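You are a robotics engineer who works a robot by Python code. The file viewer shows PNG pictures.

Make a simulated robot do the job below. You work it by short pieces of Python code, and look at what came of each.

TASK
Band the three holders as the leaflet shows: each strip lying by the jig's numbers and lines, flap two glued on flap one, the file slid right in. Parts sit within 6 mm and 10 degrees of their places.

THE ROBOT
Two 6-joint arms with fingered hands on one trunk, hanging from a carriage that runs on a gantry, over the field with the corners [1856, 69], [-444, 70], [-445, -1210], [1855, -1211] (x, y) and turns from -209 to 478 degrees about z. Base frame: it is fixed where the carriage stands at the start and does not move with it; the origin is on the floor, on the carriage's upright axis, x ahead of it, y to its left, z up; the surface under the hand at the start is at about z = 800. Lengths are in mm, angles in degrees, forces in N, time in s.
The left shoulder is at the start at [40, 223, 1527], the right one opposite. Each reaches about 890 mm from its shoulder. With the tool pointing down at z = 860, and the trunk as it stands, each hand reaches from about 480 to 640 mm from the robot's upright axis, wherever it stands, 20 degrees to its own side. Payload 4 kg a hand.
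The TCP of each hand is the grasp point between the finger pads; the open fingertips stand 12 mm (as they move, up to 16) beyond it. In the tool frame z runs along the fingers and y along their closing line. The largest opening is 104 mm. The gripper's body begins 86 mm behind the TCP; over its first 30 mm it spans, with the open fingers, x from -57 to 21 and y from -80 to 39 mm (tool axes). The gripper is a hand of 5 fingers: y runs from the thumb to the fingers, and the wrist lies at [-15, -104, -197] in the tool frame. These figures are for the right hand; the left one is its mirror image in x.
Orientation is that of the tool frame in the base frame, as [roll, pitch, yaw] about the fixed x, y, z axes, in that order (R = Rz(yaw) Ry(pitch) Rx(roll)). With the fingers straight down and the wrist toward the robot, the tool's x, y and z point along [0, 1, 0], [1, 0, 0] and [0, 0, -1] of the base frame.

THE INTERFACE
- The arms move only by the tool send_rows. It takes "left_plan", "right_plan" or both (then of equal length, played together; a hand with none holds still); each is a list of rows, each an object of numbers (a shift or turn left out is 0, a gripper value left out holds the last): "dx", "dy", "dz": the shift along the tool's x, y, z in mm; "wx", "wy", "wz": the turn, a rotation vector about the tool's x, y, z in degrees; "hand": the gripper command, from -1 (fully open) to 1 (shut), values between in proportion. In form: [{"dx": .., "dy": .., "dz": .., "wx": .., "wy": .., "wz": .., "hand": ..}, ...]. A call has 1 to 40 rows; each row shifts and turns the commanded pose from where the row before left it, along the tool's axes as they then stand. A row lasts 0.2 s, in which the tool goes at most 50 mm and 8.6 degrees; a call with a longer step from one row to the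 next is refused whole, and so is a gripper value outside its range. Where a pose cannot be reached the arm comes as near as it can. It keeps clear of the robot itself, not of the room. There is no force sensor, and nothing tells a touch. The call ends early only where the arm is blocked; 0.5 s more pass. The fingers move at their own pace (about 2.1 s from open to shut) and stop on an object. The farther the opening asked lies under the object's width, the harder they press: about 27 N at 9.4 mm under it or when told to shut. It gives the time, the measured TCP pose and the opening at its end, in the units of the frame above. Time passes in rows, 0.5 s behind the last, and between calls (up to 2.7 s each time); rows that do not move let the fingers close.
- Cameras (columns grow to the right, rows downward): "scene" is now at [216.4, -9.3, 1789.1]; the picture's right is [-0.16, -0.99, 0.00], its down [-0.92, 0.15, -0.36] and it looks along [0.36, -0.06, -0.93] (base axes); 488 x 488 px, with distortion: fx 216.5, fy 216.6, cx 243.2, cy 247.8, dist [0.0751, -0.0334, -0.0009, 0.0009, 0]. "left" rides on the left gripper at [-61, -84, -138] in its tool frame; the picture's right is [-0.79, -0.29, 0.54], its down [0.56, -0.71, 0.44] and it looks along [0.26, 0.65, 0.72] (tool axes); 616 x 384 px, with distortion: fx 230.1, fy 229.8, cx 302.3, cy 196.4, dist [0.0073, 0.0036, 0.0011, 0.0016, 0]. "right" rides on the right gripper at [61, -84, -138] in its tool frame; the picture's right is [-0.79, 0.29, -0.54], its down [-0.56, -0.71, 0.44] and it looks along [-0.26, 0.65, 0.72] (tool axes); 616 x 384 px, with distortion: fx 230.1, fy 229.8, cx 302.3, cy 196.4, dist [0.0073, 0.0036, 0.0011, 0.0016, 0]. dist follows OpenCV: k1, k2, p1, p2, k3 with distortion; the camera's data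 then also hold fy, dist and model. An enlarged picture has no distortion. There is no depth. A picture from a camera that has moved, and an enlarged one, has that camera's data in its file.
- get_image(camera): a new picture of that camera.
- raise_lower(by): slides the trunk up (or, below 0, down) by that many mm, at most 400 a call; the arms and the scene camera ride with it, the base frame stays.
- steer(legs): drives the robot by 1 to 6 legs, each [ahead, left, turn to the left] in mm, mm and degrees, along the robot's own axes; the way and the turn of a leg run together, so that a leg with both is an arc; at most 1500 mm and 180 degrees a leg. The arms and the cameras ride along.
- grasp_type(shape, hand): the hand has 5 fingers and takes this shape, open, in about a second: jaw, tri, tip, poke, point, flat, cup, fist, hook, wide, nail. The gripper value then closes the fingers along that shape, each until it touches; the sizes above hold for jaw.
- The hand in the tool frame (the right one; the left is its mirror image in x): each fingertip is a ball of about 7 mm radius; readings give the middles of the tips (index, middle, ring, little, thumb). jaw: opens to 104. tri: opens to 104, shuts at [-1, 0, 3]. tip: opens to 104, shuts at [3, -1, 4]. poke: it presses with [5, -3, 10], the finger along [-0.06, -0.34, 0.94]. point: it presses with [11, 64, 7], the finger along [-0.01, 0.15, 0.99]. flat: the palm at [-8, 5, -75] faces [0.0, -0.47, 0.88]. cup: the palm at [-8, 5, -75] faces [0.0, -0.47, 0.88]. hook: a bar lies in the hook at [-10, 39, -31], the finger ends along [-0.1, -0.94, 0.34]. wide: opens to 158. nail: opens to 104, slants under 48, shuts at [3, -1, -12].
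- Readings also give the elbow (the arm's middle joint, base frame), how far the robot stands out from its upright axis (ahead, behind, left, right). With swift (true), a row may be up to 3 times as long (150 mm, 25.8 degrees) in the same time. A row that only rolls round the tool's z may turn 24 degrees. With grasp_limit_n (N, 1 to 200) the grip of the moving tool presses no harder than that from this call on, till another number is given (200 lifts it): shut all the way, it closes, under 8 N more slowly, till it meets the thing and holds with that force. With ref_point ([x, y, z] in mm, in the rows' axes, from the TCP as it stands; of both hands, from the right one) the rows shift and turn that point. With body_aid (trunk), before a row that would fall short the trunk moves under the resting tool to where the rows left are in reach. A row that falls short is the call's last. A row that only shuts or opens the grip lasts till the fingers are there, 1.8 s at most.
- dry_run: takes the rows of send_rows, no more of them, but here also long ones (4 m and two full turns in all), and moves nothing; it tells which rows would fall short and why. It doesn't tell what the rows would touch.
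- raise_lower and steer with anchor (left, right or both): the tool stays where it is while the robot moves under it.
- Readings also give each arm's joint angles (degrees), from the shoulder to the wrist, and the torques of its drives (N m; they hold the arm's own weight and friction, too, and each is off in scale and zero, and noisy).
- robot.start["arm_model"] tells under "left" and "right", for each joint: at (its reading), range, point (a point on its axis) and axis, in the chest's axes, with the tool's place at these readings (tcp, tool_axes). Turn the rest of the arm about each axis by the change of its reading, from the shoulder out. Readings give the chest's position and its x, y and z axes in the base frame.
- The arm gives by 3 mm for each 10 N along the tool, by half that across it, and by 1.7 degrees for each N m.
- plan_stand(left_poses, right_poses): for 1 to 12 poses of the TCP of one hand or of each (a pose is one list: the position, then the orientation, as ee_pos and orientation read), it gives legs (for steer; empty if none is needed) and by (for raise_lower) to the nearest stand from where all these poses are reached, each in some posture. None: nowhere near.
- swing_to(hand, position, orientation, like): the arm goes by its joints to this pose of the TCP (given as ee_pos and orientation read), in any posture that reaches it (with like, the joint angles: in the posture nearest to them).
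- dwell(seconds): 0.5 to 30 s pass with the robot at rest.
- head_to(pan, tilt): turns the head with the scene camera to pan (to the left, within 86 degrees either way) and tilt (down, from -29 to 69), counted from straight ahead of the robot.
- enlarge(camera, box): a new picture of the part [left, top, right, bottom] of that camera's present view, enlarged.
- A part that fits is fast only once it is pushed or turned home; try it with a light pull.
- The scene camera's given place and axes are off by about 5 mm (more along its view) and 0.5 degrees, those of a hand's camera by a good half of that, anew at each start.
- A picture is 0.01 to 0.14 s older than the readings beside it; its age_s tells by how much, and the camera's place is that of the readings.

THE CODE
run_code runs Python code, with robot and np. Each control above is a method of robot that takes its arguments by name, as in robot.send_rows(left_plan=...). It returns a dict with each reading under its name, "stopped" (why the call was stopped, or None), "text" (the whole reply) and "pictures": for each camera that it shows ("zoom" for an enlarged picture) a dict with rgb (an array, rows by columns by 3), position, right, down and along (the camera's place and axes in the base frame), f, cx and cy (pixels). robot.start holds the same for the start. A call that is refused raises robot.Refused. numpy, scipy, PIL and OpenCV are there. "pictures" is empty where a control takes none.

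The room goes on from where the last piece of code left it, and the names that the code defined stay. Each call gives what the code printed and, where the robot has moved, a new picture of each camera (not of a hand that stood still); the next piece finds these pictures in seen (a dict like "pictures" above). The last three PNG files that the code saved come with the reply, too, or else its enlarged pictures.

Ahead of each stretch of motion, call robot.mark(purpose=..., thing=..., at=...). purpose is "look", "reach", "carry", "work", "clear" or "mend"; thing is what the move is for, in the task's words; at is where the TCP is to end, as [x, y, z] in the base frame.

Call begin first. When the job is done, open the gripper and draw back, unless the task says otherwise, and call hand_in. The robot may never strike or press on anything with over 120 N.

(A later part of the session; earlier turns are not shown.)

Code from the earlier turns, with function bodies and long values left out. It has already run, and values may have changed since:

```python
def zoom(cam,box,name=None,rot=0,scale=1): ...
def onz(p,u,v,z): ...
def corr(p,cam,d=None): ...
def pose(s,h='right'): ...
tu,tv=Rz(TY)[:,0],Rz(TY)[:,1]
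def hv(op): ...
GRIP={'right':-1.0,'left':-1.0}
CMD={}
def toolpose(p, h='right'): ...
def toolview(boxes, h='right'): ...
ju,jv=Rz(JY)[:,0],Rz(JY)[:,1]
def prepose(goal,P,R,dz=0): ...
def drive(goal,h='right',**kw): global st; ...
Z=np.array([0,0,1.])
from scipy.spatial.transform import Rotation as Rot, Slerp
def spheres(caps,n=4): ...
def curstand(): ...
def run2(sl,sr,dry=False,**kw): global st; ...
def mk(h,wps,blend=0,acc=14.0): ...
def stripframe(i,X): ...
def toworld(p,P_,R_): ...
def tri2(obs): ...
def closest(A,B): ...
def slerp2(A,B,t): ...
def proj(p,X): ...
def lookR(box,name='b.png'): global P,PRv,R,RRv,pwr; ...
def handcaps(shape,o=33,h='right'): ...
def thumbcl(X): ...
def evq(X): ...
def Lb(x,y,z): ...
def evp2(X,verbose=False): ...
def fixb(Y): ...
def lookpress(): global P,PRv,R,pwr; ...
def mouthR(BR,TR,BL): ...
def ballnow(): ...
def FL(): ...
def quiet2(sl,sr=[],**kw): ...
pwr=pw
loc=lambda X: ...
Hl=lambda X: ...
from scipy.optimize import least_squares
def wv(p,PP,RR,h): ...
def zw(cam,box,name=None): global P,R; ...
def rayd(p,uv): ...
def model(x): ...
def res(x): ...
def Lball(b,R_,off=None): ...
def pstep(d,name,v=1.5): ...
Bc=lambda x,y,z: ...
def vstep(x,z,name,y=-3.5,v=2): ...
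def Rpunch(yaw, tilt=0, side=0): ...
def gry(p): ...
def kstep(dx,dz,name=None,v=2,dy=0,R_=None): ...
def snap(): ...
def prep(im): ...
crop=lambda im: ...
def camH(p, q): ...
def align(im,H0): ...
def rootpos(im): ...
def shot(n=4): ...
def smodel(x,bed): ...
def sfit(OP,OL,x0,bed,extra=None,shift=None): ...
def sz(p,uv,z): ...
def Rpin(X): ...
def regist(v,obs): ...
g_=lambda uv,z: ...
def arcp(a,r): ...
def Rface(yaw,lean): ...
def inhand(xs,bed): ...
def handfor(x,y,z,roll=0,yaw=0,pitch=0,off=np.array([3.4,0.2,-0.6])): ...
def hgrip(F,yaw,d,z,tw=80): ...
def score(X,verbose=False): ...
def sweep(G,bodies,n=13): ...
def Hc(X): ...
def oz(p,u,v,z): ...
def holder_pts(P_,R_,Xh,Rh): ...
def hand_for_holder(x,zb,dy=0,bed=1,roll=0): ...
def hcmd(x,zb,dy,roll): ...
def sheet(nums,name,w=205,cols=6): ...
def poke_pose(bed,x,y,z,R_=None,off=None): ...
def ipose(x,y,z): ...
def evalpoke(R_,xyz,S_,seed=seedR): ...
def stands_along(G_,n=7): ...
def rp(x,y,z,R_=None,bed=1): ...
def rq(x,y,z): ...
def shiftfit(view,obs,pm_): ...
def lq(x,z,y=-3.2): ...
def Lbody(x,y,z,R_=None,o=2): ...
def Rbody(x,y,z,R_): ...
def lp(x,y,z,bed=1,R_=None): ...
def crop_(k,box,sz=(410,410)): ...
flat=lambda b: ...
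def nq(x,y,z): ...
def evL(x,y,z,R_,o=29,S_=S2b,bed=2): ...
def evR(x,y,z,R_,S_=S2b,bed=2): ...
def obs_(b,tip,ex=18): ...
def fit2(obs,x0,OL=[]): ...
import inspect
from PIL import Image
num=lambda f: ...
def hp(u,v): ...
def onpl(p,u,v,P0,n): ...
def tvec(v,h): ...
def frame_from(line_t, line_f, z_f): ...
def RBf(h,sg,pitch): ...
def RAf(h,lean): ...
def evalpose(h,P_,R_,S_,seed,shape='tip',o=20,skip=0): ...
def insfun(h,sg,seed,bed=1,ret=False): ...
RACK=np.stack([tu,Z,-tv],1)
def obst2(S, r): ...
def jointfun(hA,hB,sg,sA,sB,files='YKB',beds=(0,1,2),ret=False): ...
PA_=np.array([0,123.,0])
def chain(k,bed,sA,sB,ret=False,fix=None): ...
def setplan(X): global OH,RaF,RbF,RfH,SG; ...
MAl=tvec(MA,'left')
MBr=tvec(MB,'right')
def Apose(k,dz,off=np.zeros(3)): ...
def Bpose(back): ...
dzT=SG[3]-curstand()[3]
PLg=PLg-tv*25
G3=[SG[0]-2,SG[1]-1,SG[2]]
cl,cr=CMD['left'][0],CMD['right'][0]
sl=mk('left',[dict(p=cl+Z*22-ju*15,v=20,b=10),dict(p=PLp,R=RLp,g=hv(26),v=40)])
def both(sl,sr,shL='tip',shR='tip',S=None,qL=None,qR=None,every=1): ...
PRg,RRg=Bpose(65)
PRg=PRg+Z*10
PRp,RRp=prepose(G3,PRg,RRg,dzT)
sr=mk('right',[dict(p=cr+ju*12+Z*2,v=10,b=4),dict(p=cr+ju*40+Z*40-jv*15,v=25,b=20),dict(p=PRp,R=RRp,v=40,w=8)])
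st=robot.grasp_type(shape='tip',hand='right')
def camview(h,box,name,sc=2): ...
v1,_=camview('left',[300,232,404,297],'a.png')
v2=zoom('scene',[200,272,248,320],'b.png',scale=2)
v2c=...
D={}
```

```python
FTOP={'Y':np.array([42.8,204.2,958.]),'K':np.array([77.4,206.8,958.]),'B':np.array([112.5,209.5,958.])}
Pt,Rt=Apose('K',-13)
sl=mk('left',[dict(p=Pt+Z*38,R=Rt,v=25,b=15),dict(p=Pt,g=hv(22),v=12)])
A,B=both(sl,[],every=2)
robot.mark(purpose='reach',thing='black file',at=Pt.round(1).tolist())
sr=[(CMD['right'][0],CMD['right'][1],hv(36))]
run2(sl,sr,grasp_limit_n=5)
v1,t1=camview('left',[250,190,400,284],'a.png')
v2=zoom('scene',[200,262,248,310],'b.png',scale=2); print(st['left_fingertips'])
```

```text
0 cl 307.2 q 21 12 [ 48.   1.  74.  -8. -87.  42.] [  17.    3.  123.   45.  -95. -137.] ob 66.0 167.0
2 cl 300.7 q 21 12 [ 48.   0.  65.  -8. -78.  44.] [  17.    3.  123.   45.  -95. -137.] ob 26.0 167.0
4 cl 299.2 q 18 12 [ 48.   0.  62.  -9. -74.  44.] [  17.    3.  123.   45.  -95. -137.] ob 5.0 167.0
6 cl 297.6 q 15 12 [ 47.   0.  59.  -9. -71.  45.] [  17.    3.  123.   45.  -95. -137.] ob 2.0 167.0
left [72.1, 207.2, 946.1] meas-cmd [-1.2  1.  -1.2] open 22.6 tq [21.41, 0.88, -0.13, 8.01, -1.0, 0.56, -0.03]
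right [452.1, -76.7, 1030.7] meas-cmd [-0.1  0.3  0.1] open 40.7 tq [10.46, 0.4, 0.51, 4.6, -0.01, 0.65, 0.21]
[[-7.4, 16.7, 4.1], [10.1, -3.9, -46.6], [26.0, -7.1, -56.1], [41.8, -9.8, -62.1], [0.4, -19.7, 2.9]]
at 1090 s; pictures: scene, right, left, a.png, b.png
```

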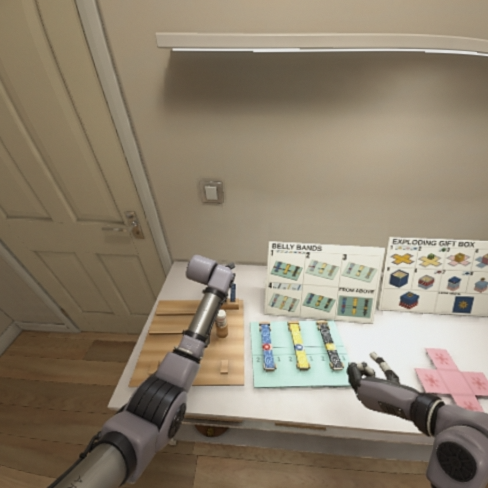

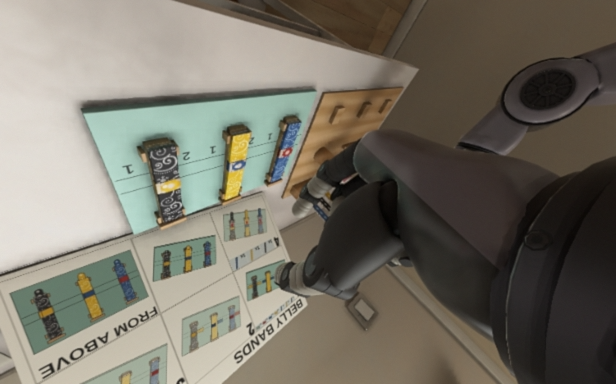

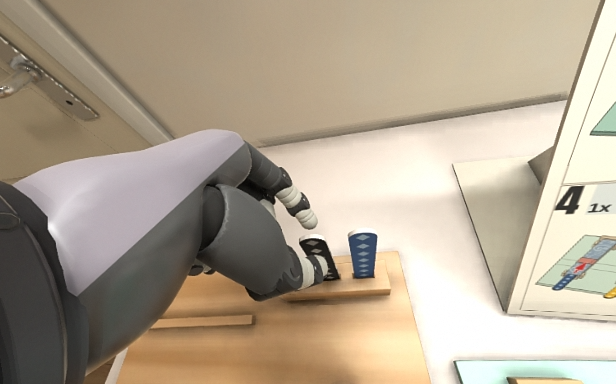

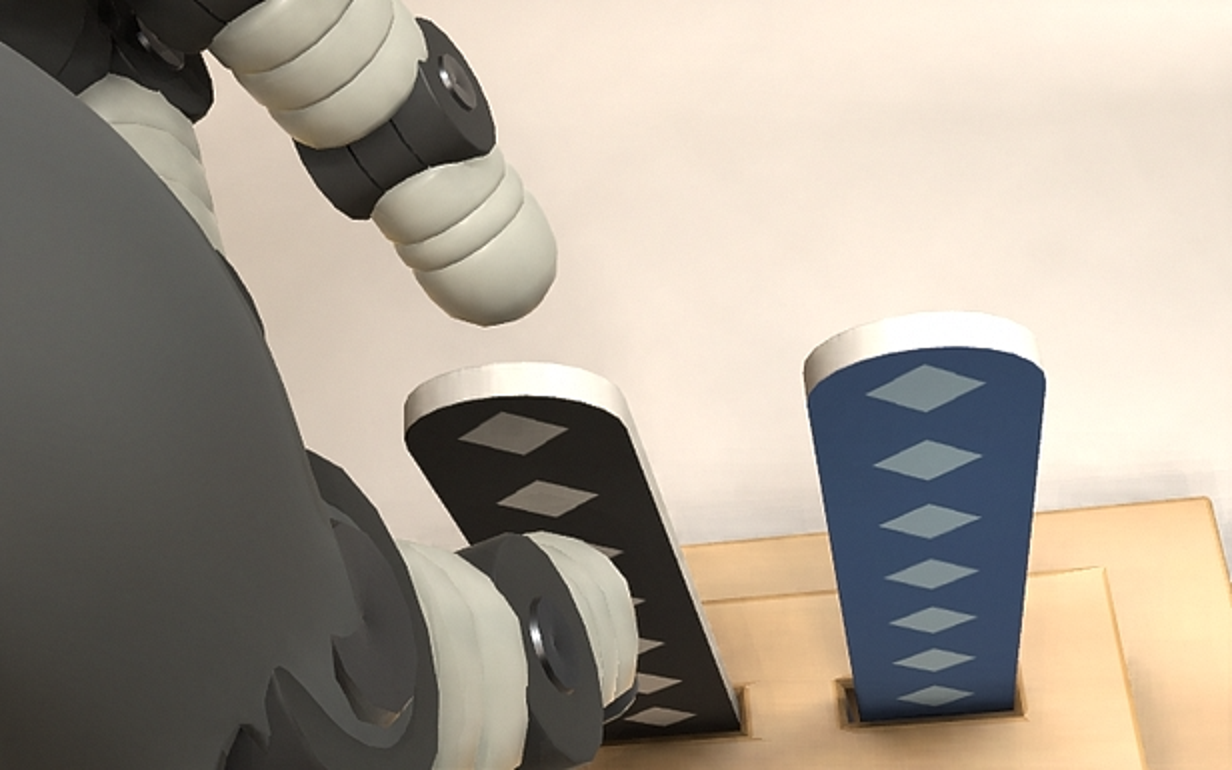

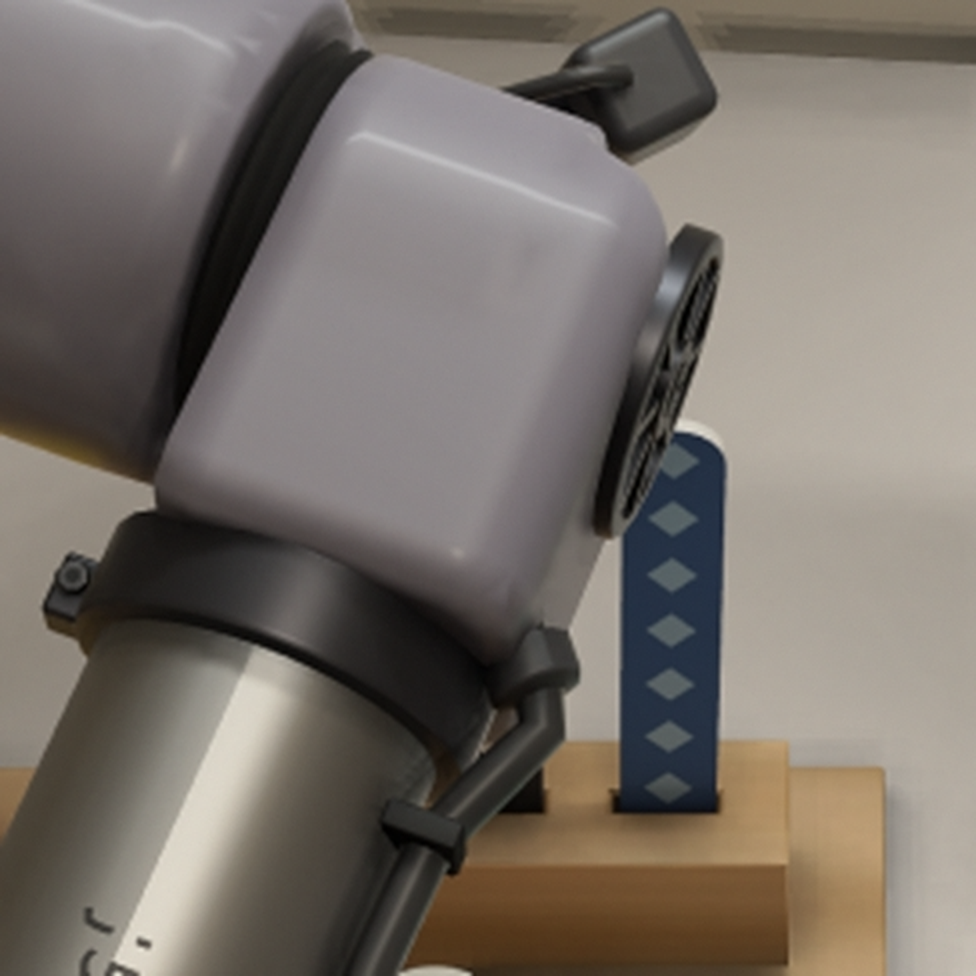

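```python
DP=150/9.
def fpt(key):
    # points on the diamond face in the file frame (origin 15 mm from the tail, mid-thickness); diamonds counted from the top end
    if not isinstance(key,(str,)): return np.array(key,float)
    i=int(key[1]); s=135-DP*(i-0.5); c=key[2:] 
    return np.array([{'':0,'l':-DW,'r':DW,'t':0,'b':0}[c],s+{'':0,'l':0,'r':0,'t':DL,'b':-DL}[c],1.5])
DW=4.9; DL=4.9
def ffit(OP,OL,O0,R0,prior=None,quiet=False):
    # OP: (view,uv,key); OL: (view,uv,(w,n)) on a long edge
    def rs(x):
        Rf=Rot.from_rotvec(np.radians(x[3:6])).as_matrix()@R0; O=O0+x[:3]; r=[]
        for v,uv,k in OP:
            o,d=rayd(v,uv); e=O+Rf@fpt(k)-o; r+=list(e-d*(e@d))
        for v,uv,(w,n) in OL:
            o,d=rayd(v,uv); nn=np.cross(d,Rf[:,1]); r.append((O+Rf@np.array([w,0,n])-o)@nn/np.linalg.norm(nn))
        r+=list(x*0.002)
        if prior: r+=list(prior(O,Rf))
        return np.array(r)
    s=least_squares(rs,np.zeros(6)); Rf=Rot.from_rotvec(np.radians(s.x[3:6])).as_matrix()@R0
    if not quiet: print('dO (file frame)',(R0.T@s.x[:3]).round(1),'drot (w,a,n)',(R0.T@s.x[3:6]).round(1),'rms %.2f'%np.sqrt(np.mean(s.fun**2)),'max %.2f'%np.abs(s.fun).max())
    return O0+s.x[:3],Rf
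O0=FTOP['K']-Z*135
O,Rf=ffit([(v1,(513,433),'D1'),(v1,(547,498),'D2'),(v1,(659,716),'D7'),(v1,(457,438),'D1l'),(v1,(569,429),'D1r'),(v1,(501,411),'D1t'),(v1,(524,456),'D1b'),(v1,(496,502),'D2l'),(v1,(598,494),'D2r')],[(v1,(440,497),(-10,1.5)),(v1,(655,505),(10,1.5)),(v1,(735,715),(10,1.5))],O0,RACK)
P_,R_=pose(st,'left'); print('pinch in file frame',(Rf.T@(P_+R_@MAl-O)).round(1),[(Rf.T@(P_+R_@np.array(st['left_fingertips'][i])-O)).round(1) for i in (0,4)],O+Rf@[0,135,0])
O0=FTOP['B']-Z*135
Ob,Rfb=ffit([(v1,uv,'D%d'%(i+1)) for i,uv in enumerate([(925,388),(927,460),(930,521),(932,574),(933,620),(934,660),(935,695)])]+[(v1,(865,393),'D1l'),(v1,(986,383),'D1r'),(v1,(924,364),'D1t'),(v1,(926,412),'D1b')],[(v1,(813,440),(-10,1.5)),(v1,(857,700),(-10,1.5)),(v1,(1041,430),(10,1.5)),(v1,(1016,700),(10,1.5))],O0,RACK); print(Ob+Rfb@[0,135,0])
```

```text
dO (file frame) [-5.3 -2.  -0.8] drot (w,a,n) [-0.1 -1.4 -1.9] rms 0.07 max 0.20
pinch in file frame [  0.1 122.9  -0.1] [array([ -1.7, 122.2, -18.1]), array([  2.9, 123.9,  18.8])] [ 76.58 207.68 955.89]
dO (file frame) [-4.9 -3.  -0.7] drot (w,a,n) [-0.2 -0.8 -1.9] rms 0.05 max 0.12
[112.05 210.6  954.94]
at 1090 s; pictures: none, as the robot has not moved
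```

```python
robot.mark(purpose='reach',thing='black file',at=CMD['left'][0].round(1).tolist())
c0,R0_=CMD['left']
run2([(c0,R0_,1.0)],[],grasp_limit_n=6); print(st['left_fingertips'])
v1,t1=camview('left',[250,190,400,284],'a.png')
axK=Rf[:,1].copy()
def carryA(ax,lift=58):
    c0,R0_=CMD['left']; RA=RfH@RaF; PAh=OH+RfH@PA_-RA@MAl
    return mk('left',[dict(p=c0+ax*16,v=7),dict(p=c0+ax*lift,v=14,b=14),dict(p=c0+ax*(lift+35)-tv*42+tu*15,v=25,b=25),dict(p=PAh,R=RA,v=32,w=6)])
def fileclear(sl,Rrel,Orel,others=()):
    out=[]
    for P_,R_,g in sl:
        S=np.array([P_+R_@(Orel+Rrel@np.array([w,s,0])) for s in np.linspace(-12,132,13) for w in (-8,8)])
        d=obst2(S[None],np.full(len(S),3.)).min()
        for k in others:
            e=S-FTOP[k]; du=np.clip(np.abs(e@tu+2)-13,0,None); dv=np.clip(np.abs(e@tv)-2,0,None); d=min(d,np.sqrt(du**2+dv**2+np.clip(e[:,2],0,None)**2).min()-3)
        out.append(round(d))
    return out
P_,R_=pose(st,'left'); RrelA=R_.T@Rf; OrelA=R_.T@(O-P_)
sl=carryA(axK); print(len(sl),fileclear(sl,RrelA,OrelA,'YB')); A,B=both(sl,[],every=3)
```

```text
left [71.8, 207.1, 946.3] meas-cmd [-1.5  0.9 -1. ] open 0.0 tq [21.36, 0.16, 0.04, 7.65, -0.97, 0.56, -0.07]
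right [452.0, -76.8, 1030.7] meas-cmd [-0.2  0.2  0.1] open 38.2 tq [10.72, 0.1, 0.32, 4.46, -0.06, 0.69, 0.16]
[[-6.1, 4.1, 4.4], [9.5, -4.8, -51.8], [26.3, -7.1, -60.7], [41.9, -9.6, -64.8], [0.5, -8.3, 3.4]]
19 [-3, 3, 9, 9, 8, 8, 22, 38, 47, 66, 80, 84, 93, 103, 112, 123, 133, 141, 145]
0 cl 300.3 q 16 12 [ 47.   0.  60.  -9. -72.  45.] [  17.    3.  123.   45.  -95. -137.] ob -8.0 184.0
3 cl 298.6 q 19 12 [ 49.   0.  63.  -9. -76.  44.] [  17.    3.  123.   45.  -95. -137.] ob 15.0 184.0
6 cl 284.1 q 23 12 [ 48.  -2.  73. -11. -85.  44.] [  17.    3.  123.   45.  -95. -137.] ob 58.0 184.0
9 cl 257.3 q 13 12 [ 49.  -6.  75.  -4. -95.  49.] [  17.    3.  123.   45.  -95. -137.] ob 81.0 184.0
12 cl 236.3 q 10 12 [ 52. -10.  71.   9. -98.  59.] [  17.    3.  123.   45.  -95. -137.] ob 53.0 184.0
15 cl 183.0 q 12 12 [ 54. -12.  65.  23. -96.  68.] [  17.    3.  123.   45.  -95. -137.] ob 61.0 184.0
18 cl 137.4 q 14 12 [ 55. -15.  58.  34. -91.  72.] [  17.    3.  123.   45.  -95. -137.] ob 76.0 184.0
at 1092 s; pictures: scene, left, a.png
```

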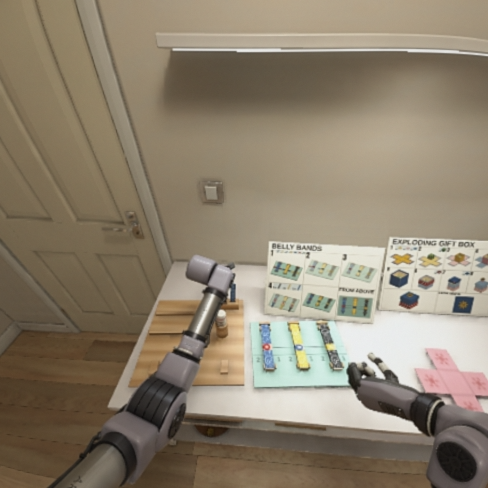

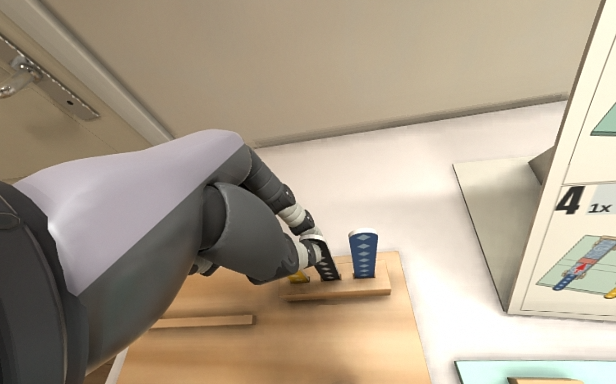

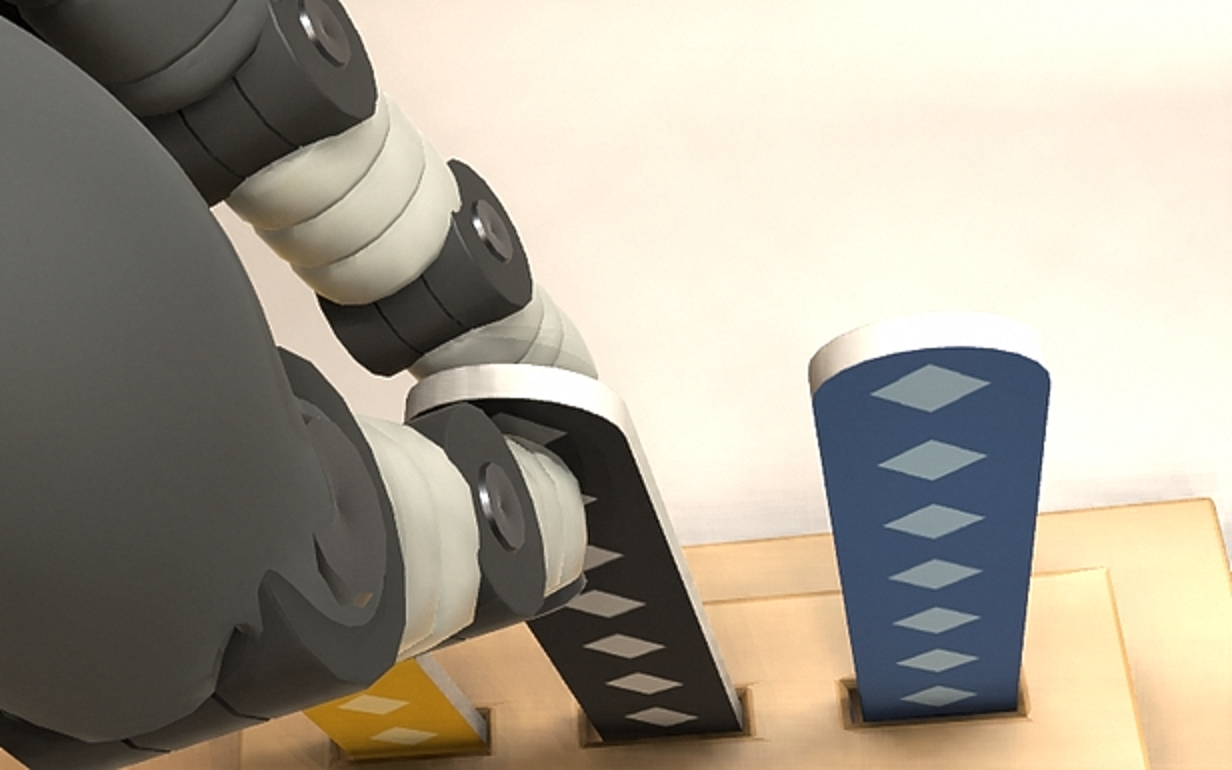

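```python
robot.mark(purpose='carry',thing='black file',at=sl[-1][0].round(1).tolist())
run2(sl,[],grasp_limit_n=6); print(st['left_fingertips'])
v1,t1=camview('left',[260,190,440,303],'a.png')
v2,t2=camview('right',[190,150,430,300],'b.png')
```

```text
left [380.9, 61.6, 1057.8] meas-cmd [ 0.4  1.1 -1.2] open 0.0 tq [22.3, -3.66, -0.1, 7.97, -0.01, 0.48, -0.04]
right [452.0, -77.1, 1030.6] meas-cmd [-0.2 -0.1  0. ] open 38.2 tq [10.66, 0.48, 0.26, 4.32, 0.05, 0.71, 0.19]
[[-6.1, 4.1, 4.4], [10.4, -2.7, -57.2], [27.2, -5.0, -65.1], [42.8, -7.1, -71.0], [0.1, -8.2, 2.8]]
at 1096 s; pictures: scene, left, a.png, b.png
```

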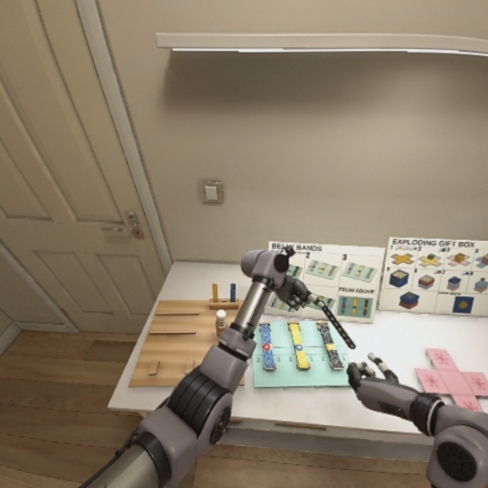

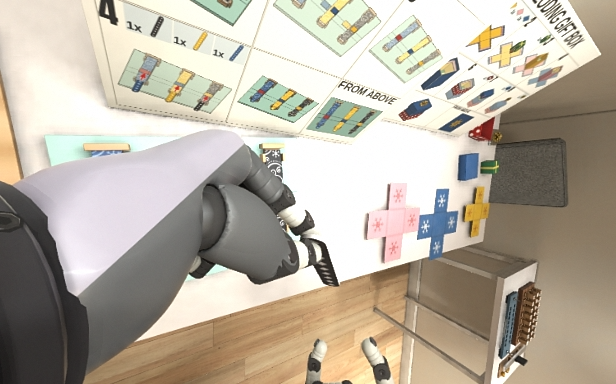

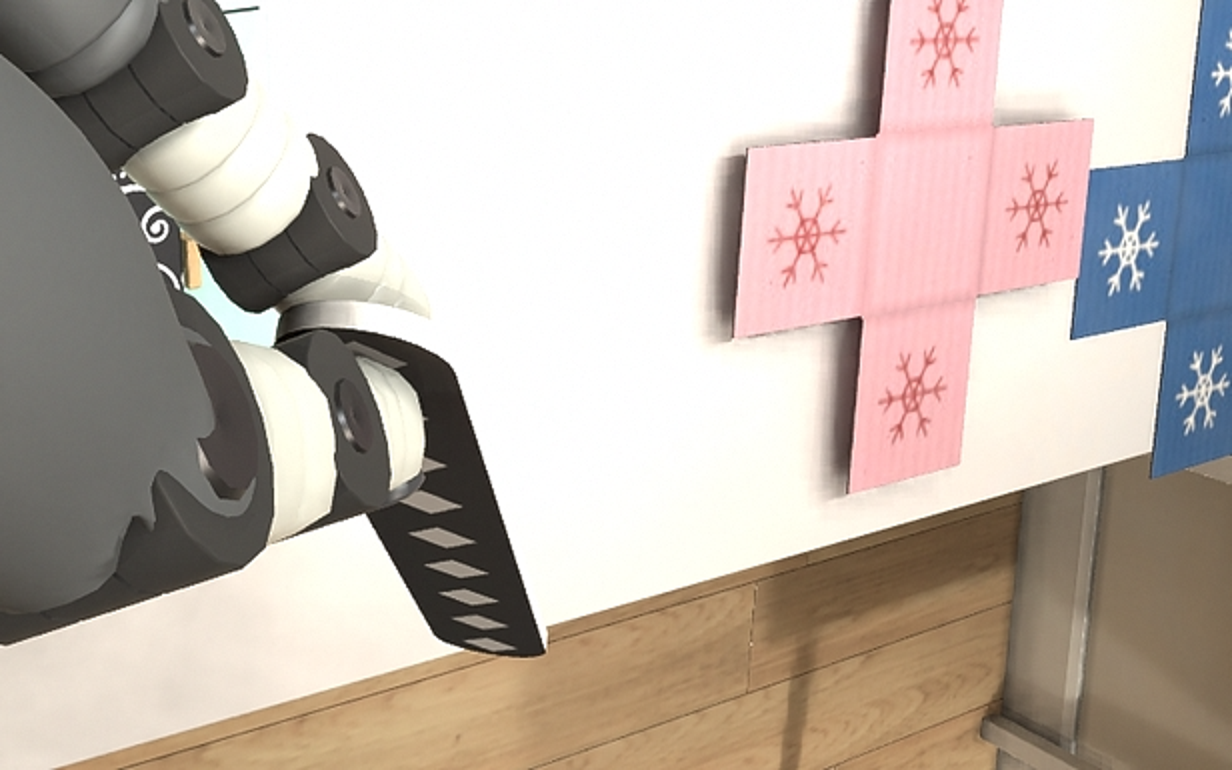

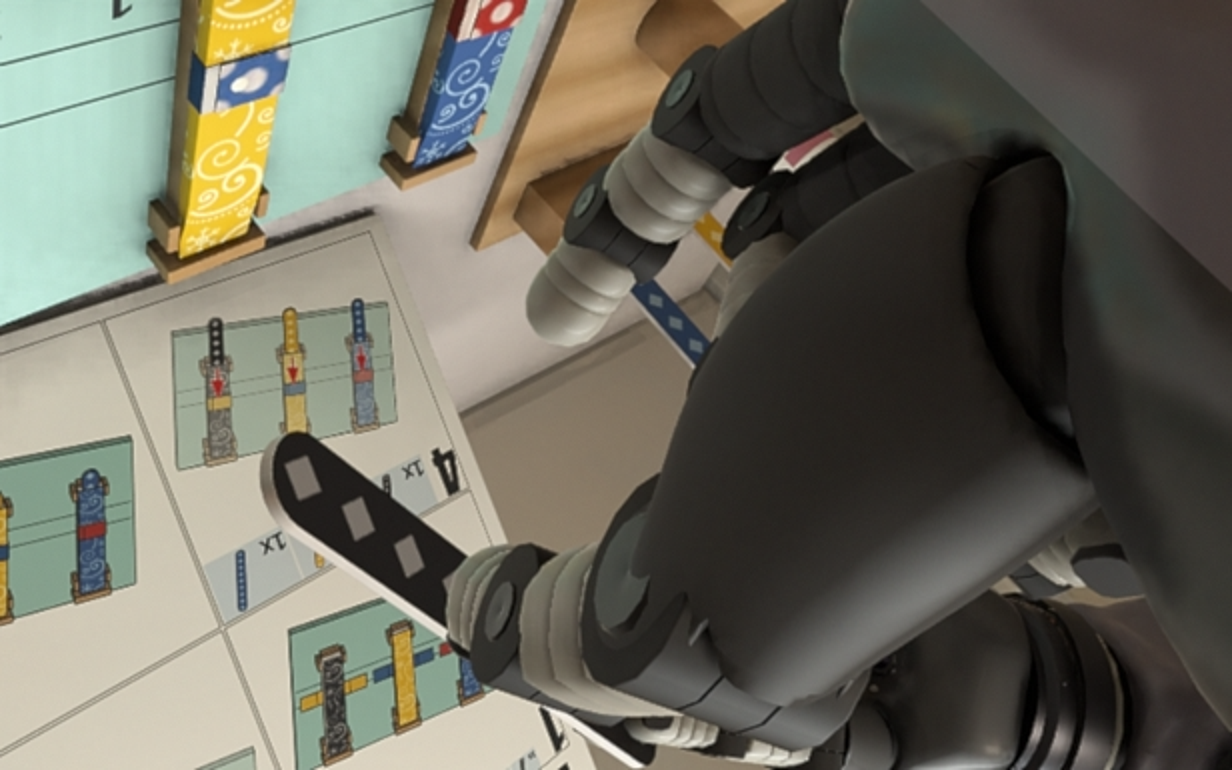

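```python
OPl=[(v1,(443,537),'D5'),(v1,(456,569),'D6'),(v1,(469,597),'D7'),(v1,(480,622),'D8'),(v1,(489,645),'D9'),(v1,(409,529),'D5l'),(v1,(476,545),'D5r'),(v1,(462,512),'D4r'),(v1,(408,366),'D1r')]
OLl=[(v1,(462,385),(10,1.5)),(v1,(543,640),(10,1.5)),(v1,(368,513),(-10,1.5)),(v1,(430,628),(-10,1.5))]
OPr=[(v2,(303,478),'D9'),(v2,(358,519),'D8'),(v2,(409,556),'D7'),(v2,(286,459),'D9b'),(v2,(321,492),'D9t'),(v2,(297,501),'D9r'),(v2,(308,455),'D9l')]
OLr=[(v2,(330,547),(10,1.5)),(v2,(440,625),(10,1.5)),(v2,(350,466),(-10,1.5)),(v2,(460,548),(-10,1.5))]
P_,R_=pose(st,'left'); PAw=P_+R_@np.mean(np.array(st['left_fingertips'])[[0,4]],0)
priA=lambda O,Rf:[(Rf[:,2]@(PAw-O))*0.3]
Ol,Rl=ffit(OPl,OLl,OH,RfH,priA); print((Rl.T@(PAw-Ol)).round(1))
Or,Rr=ffit(OPr,OLr,OH,RfH)
Ob,Rb_=ffit(OPl+OPr,OLl+OLr,OH,RfH)
Or2,Rr2=ffit(OPr,OLr,OH,RfH,lambda O,Rf:np.degrees(Rot.from_matrix(Rf@Rl.T).as_rotvec())*0.3)
print(v2['position'],v1['position'])
```

```text
dO (file frame) [-5.8  4.6  0. ] drot (w,a,n) [ -0.5 -15.8  -3.1] rms 0.10 max 0.31
[ -0.9 118.3  -0.3]
dO (file frame) [-7.9 -0.1  1.2] drot (w,a,n) [ -0.2 -12.4  -3.5] rms 0.23 max 0.64
dO (file frame) [-7.6  0.6  0.1] drot (w,a,n) [ -1.3 -14.4  -3.7] rms 0.64 max 1.93
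dO (file frame) [-6.3 -2.9  4.3] drot (w,a,n) [ -0.9 -14.7  -3. ] rms 0.24 max 0.57
[ 561.93 -212.72 1072.94] [ 288.81  113.65 1194.05]
at 1096 s; pictures: none, as the robot has not moved
```

```python
Of_,Rf_=ffit(OPl+OPr,OLl+OLr,OH,RfH,lambda O,Rf:np.degrees(Rot.from_matrix(Rf@Rl.T).as_rotvec())*0.5)
def Bat(O,Rf,back=0,s=0): R_=Rf@RbF; return O+Rf[:,1]*s-R_@(MBr+np.array([0,0,back])),R_
Pb,Rb=Bat(Of_,Rf_); Pb2,_=Bat(Of_,Rf_,25)
sr=mk('right',[dict(p=Pb2,R=Rb,g=hv(34),v=14,w=5,b=8),dict(p=Pb,v=7)])
A,B=both([],sr,every=2); print(st['right_fingertips'])
S=np.array([Of_+Rf_@[w,s,0] for s in np.linspace(-12,132,30) for w in (-9,0,9)])
for P_,R_,g in sr:
    S0,r0=spheres(handcaps('tip',(1-g)*52,'right'),4); print(closest((P_+S0@R_.T,r0),(S,np.full(len(S),1.5)))[0],end=' ')
```

```text
dO (file frame) [-7.6  0.6  0.1] drot (w,a,n) [ -1.3 -15.3  -3.7] rms 0.63 max 2.05
0 cl 131.4 q 14 13 [ 55. -15.  58.  34. -91.  72.] [  16.   -1.  122.   39.  -92. -141.] ob 76.0 174.0
2 cl 121.4 q 14 3 [ 55. -15.  58.  34. -91.  72.] [  13.   -8.  119.   27.  -83. -149.] ob 76.0 153.0
4 cl 109.8 q 14 -2 [ 55. -15.  58.  34. -91.  72.] [  13.  -11.  116.   24.  -78. -152.] ob 76.0 141.0
6 cl 99.1 q 14 -1 [ 55. -15.  58.  34. -91.  72.] [  14.  -11.  113.   24.  -76. -152.] ob 76.0 136.0
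7 cl 94.0 q 14 -1 [ 55. -15.  58.  34. -91.  72.] [  15.  -10.  112.   24.  -76. -152.] ob 76.0 134.0
[[7.2, 25.0, 4.2], [-10.2, -3.8, -47.2], [-25.4, -8.4, -55.8], [-42.7, -9.0, -62.9], [-0.4, -25.8, 3.6]]
46.2 34.9 24.7 16.7 11.9 8.0 5.3 4.3
at 1096 s; pictures: none, as the robot has not moved
```

```python
PLc,RLc=CMD['left']; RrelA=RLc.T@Rf_; OrelA=RLc.T@(Of_-PLc)
for fr_ in (1.0,0.75):
    Rt_=slerp2(Rf_,RfH,fr_); Ot=Of_+(OH-Of_)*fr_
    RAn=Rt_@RrelA.T; PAn=Ot-RAn@OrelA
    Pb,Rb=Bat(Ot,Rt_); Pb2,_=Bat(Ot,Rt_,25)
    sl=mk('left',[dict(p=PAn,R=RAn,v=8,w=4)]); sr=mk('right',[dict(p=Pb2,R=Rb,g=hv(35),v=12,w=5,b=8),dict(p=Pb,v=7)])
    print(len(sl),len(sr)); A,B=both(sl,sr,every=20)
```

```text
4 8
0 cl 131.8 q 14 14 [ 55. -15.  59.  32. -92.  76.] [  18.    3.  120.   44.  -94. -138.] ob 80.0 177.0
7 cl 94.0 q 10 16 [ 55. -17.  60.  26. -96.  88.] [  23.    0.  107.   42.  -89. -144.] ob 87.0 146.0
3 8
0 cl 131.7 q 14 14 [ 55. -15.  59.  32. -92.  76.] [  17.    2.  121.   43.  -94. -139.] ob 80.0 176.0
7 cl 94.0 q 11 14 [ 55. -16.  60.  28. -94.  84.] [  21.   -2.  109.   37.  -86. -146.] ob 87.0 143.0
at 1096 s; pictures: none, as the robot has not moved
```

```python
fr_=0.85
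Rt_=slerp2(Rf_,RfH,fr_); Ot=Of_+(OH-Of_)*fr_
RAn=Rt_@RrelA.T; PAn=Ot-RAn@OrelA
Pb,Rb=Bat(Ot,Rt_); Pb2,_=Bat(Ot,Rt_,25)
sl=mk('left',[dict(p=PAn,R=RAn,v=8,w=4)]); sr=mk('right',[dict(p=Pb2,R=Rb,g=hv(35),v=12,w=5,b=8),dict(p=Pb,v=7)])
robot.mark(purpose='reach',thing='black file, by its edges',at=Pb.round(1).tolist())
run2(sl,sr,grasp_limit_n=6); print(st['right_fingertips'],st['left_fingertips'])
v1,t1=camview('left',[280,235,400,310],'a.png')
v2,t2=camview('right',[230,180,390,280],'b.png')
```

```text
left [379.6, 60.0, 1058.6] meas-cmd [-0.5  1.7 -1.4] open 0.0 tq [21.88, -3.71, -0.01, 7.25, -0.06, 0.43, -0.06]
right [460.2, -16.2, 1005.5] meas-cmd [0.9 0.4 2.2] open 32.0 tq [12.93, -0.63, 0.23, 5.35, 0.0, 0.68, 0.21]
[[7.4, 24.5, 4.9], [-10.2, -3.8, -47.2], [-26.3, -7.2, -53.8], [-41.8, -10.5, -62.1], [0.2, -24.6, 3.2]] [[-6.1, 4.1, 4.4], [10.4, -2.7, -57.2], [27.2, -5.0, -65.1], [42.8, -7.1, -71.0], [0.1, -8.2, 2.8]]
at 1099 s; pictures: scene, right, left, a.png, b.png
```

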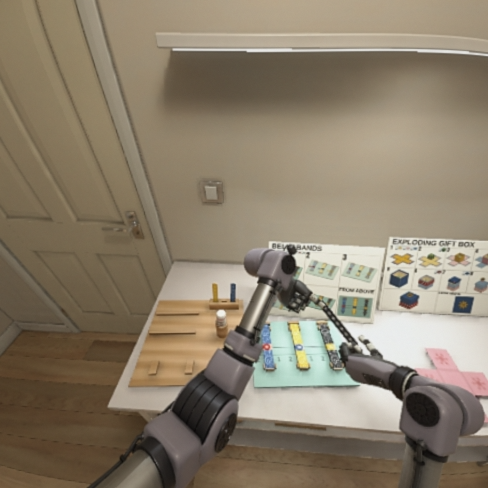

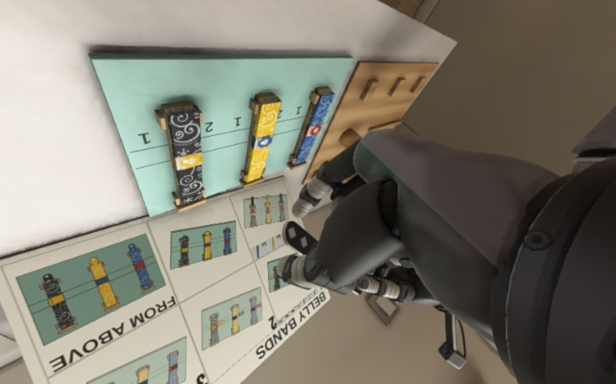

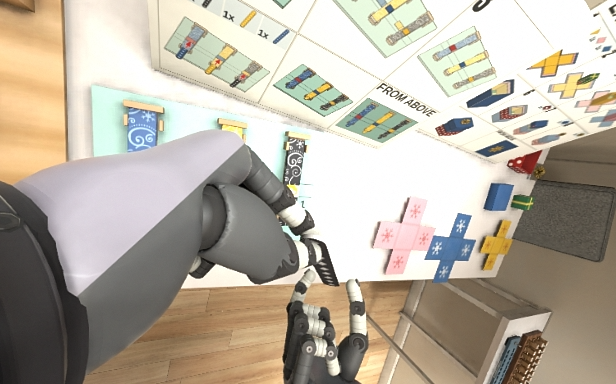

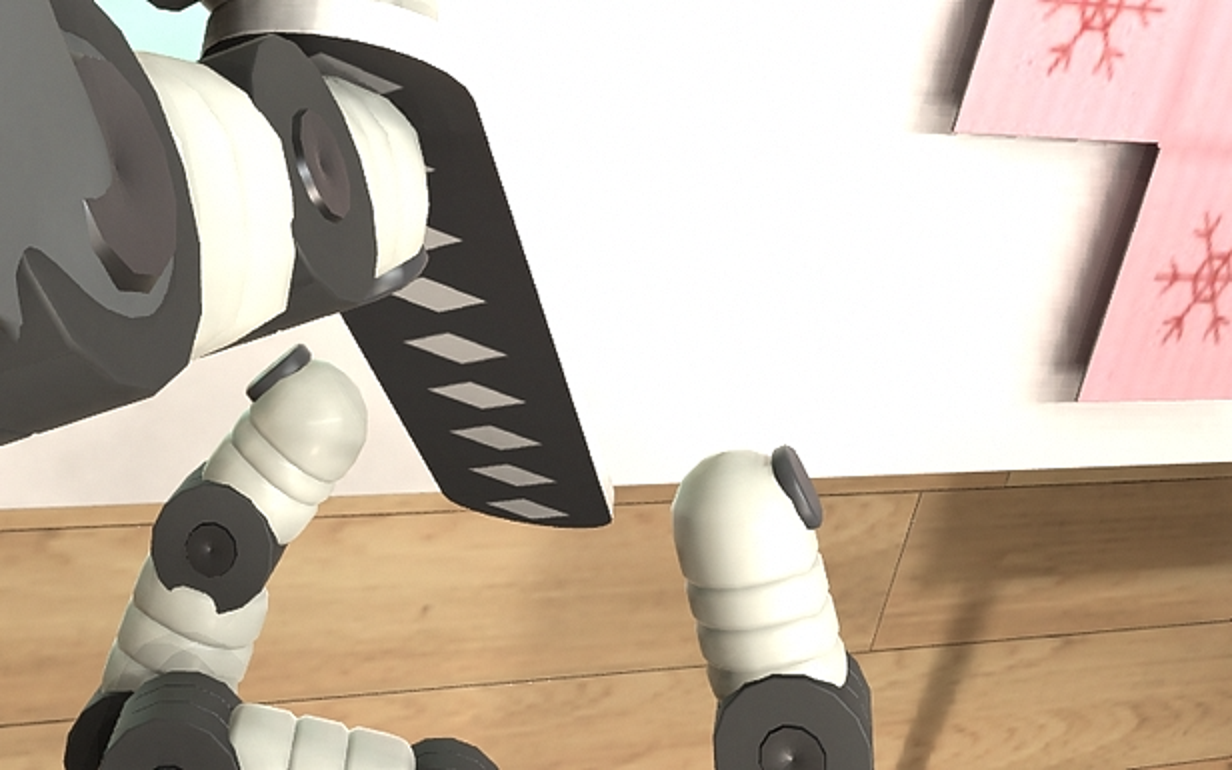

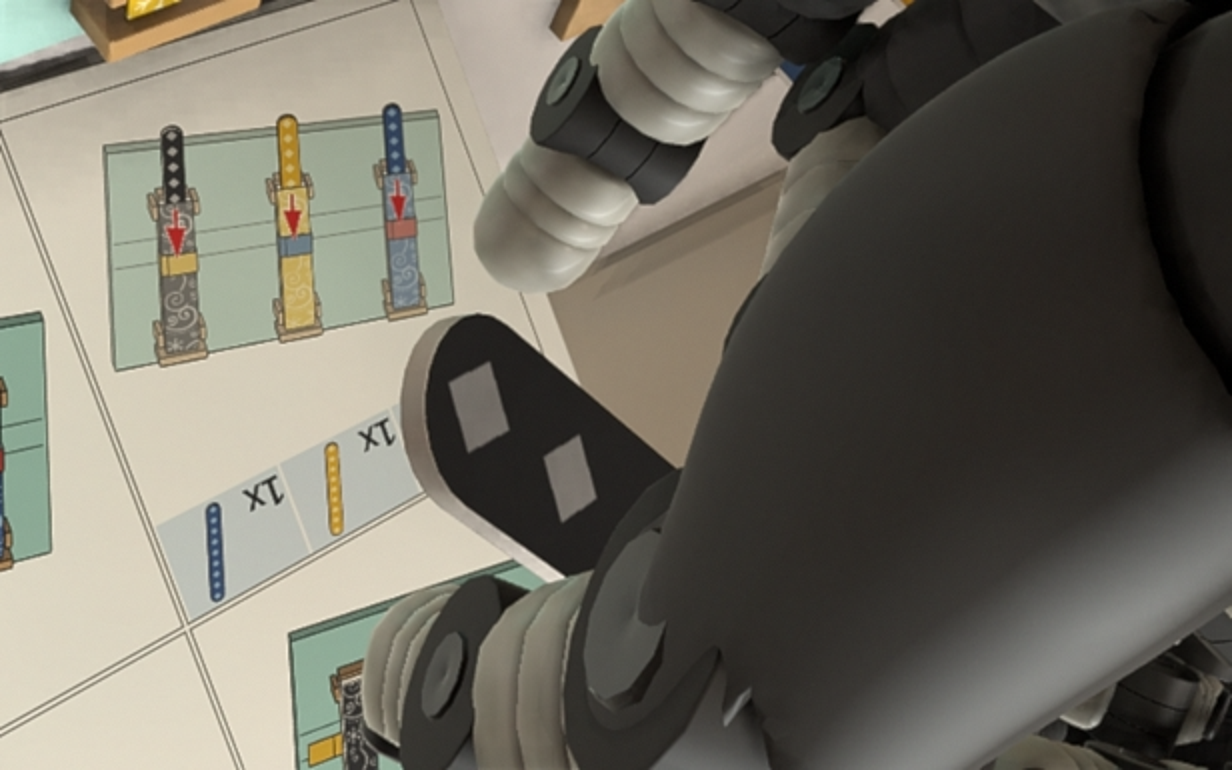

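```python
def hofit(OPl,OLl,OPr,OLr,balls,O0,R0):
    # joint fit: file pose in the left hand's frame, and a shift of the right hand
    PL_,RL_=pose(st,'left'); PR_,RR_=pose(st,'right'); PAw=PL_+RL_@np.mean(np.array(st['left_fingertips'])[[0,4]],0); T=np.array(st['right_fingertips'])[[0,4]]
    def rs(x):
        Rf=Rot.from_rotvec(np.radians(x[3:6])).as_matrix()@R0; O=O0+x[:3]; r=[]
        for OP,OL,sh in ((OPl,OLl,0*x[6:9]),(OPr,OLr,x[6:9])):
            for v,uv,k in OP:
                o,d=rayd(v,uv); e=O+Rf@fpt(k)-o-sh; r+=list(e-d*(e@d))
            for v,uv,(w,n) in OL:
                o,d=rayd(v,uv); nn=np.cross(d,Rf[:,1]); r.append((O+Rf@np.array([w,0,n])-o-sh)@nn/np.linalg.norm(nn))
        for (v,uv),t in zip(balls,T):
            o,d=rayd(v,uv); e=PR_+x[6:9]+RR_@t-o; r+=list((e-d*(e@d))*0.5)
        q=Rf.T@(PAw-O); r+=[q[2]*0.3,(q[1]-123)*0.3]; r+=list(x[6:9]*0.03)
        return np.array(r)
    s=least_squares(rs,np.zeros(9)); x=s.x; Rf=Rot.from_rotvec(np.radians(x[3:6])).as_matrix()@R0; O=O0+x[:3]-x[6:9]
    B_=[Rf.T@(PR_+RR_@t-O) for t in T]
    print('shift',x[6:9].round(1),'rms %.2f'%np.sqrt(np.mean(s.fun**2)),'balls in file frame',np.round(B_,1).tolist(),'mid',np.mean(B_,0).round(1),'rot err',np.degrees(Rot.from_matrix(Rf.T@RR_@RbF.T).as_rotvec()).round(1))
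    return O,Rf,np.mean(B_,0)
OPl=[(v1,(456,348),'D5'),(v1,(476,395),'D6'),(v1,(496,437),'D7'),(v1,(513,475),'D8'),(v1,(528,509),'D9'),(v1,(404,341),'D5l'),(v1,(507,356),'D5r'),(v1,(486,302),'D4r'),(v1,(463,240),'D3r'),(v1,(402,88),'D1r'),(v1,(487,503),'D9l'),(v1,(570,515),'D9r')]
OLl=[(v1,(484,125),(10,1.5)),(v1,(600,487),(10,1.5)),(v1,(342,315),(-10,1.5)),(v1,(435,478),(-10,1.5))]
OPr=[(v2,(479,407),'D9'),(v2,(570,478),'D8'),(v2,(449,381),'D9b'),(v2,(509,429),'D9t'),(v2,(469,452),'D9r'),(v2,(490,362),'D9l'),(v2,(543,456),'D8b'),(v2,(597,498),'D8t'),(v2,(561,521),'D8r'),(v2,(580,435),'D8l')]
OLr=[(v2,(490,523),(10,1.5)),(v2,(560,574),(10,1.5)),(v2,(530,345),(-10,1.5)),(v2,(670,463),(-10,1.5))]
Oh,Rh,mid=hofit(OPl,OLl,OPr,OLr,[(v1,(312,413)),(v1,(735,513))],Ot,Rt_)
print(np.array(proj(toworld(toolview([[0,0,616,384]],'right')[0],*pose(st,'right')),Oh+Rh@[0,135,0])))
```

```text
shift [ 0.3  1.9 -3.6] rms 0.09 balls in file frame [[-25.8, 1.4, -3.5], [23.6, -2.1, -0.6]] mid [-1.1 -0.3 -2.1] rot err [-1.  -2.6 -0.8]
[[363.05 288.86]]
at 1099 s; pictures: 3904_zoom.png
```

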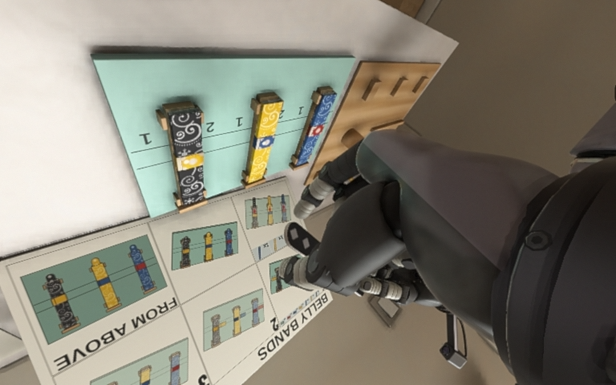

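```python
cP,cR=CMD['right']; Rn=Rot.from_rotvec(Rh[:,1]*np.radians(2.6)).as_matrix()@cR
Pn=cP+cR@MBr-Rn@MBr+Rh@np.array([1.0,0.3,1.9])
sr=[(0.5*(cP+Pn),slerp2(cR,Rn,0.5),hv(29)),(Pn,Rn,hv(25)),(Pn,Rn,hv(22)),(Pn,Rn,hv(8))]
robot.mark(purpose='reach',thing='black file, by its edges',at=Pn.round(1).tolist())
run2([],sr,grasp_limit_n=8); print(st['right_fingertips'],st['left_fingertips'])
v1,t1=camview('left',[280,235,400,310],'a.png')
v2,t2=camview('right',[250,200,410,300],'b.png')
```

```text
left [379.7, 60.0, 1058.6] meas-cmd [-0.4  1.7 -1.4] open 0.0 tq [21.74, -3.94, -0.1, 7.36, -0.07, 0.44, -0.09]
right [460.7, -16.5, 1007.2] meas-cmd [1.3 1.2 1.8] open 14.0 tq [12.84, -0.78, 0.35, 5.04, 0.01, 0.6, 0.18]
[[6.2, 8.5, 3.4], [-10.0, -3.1, -54.5], [-25.4, -7.1, -61.7], [-41.9, -8.7, -68.2], [0.3, -10.6, 2.4]] [[-5.6, 3.6, 5.2], [10.4, -2.7, -57.2], [27.2, -5.0, -65.1], [42.8, -7.1, -71.0], [0.1, -7.2, 2.6]]
at 1101 s; pictures: scene, right, a.png, b.png
```

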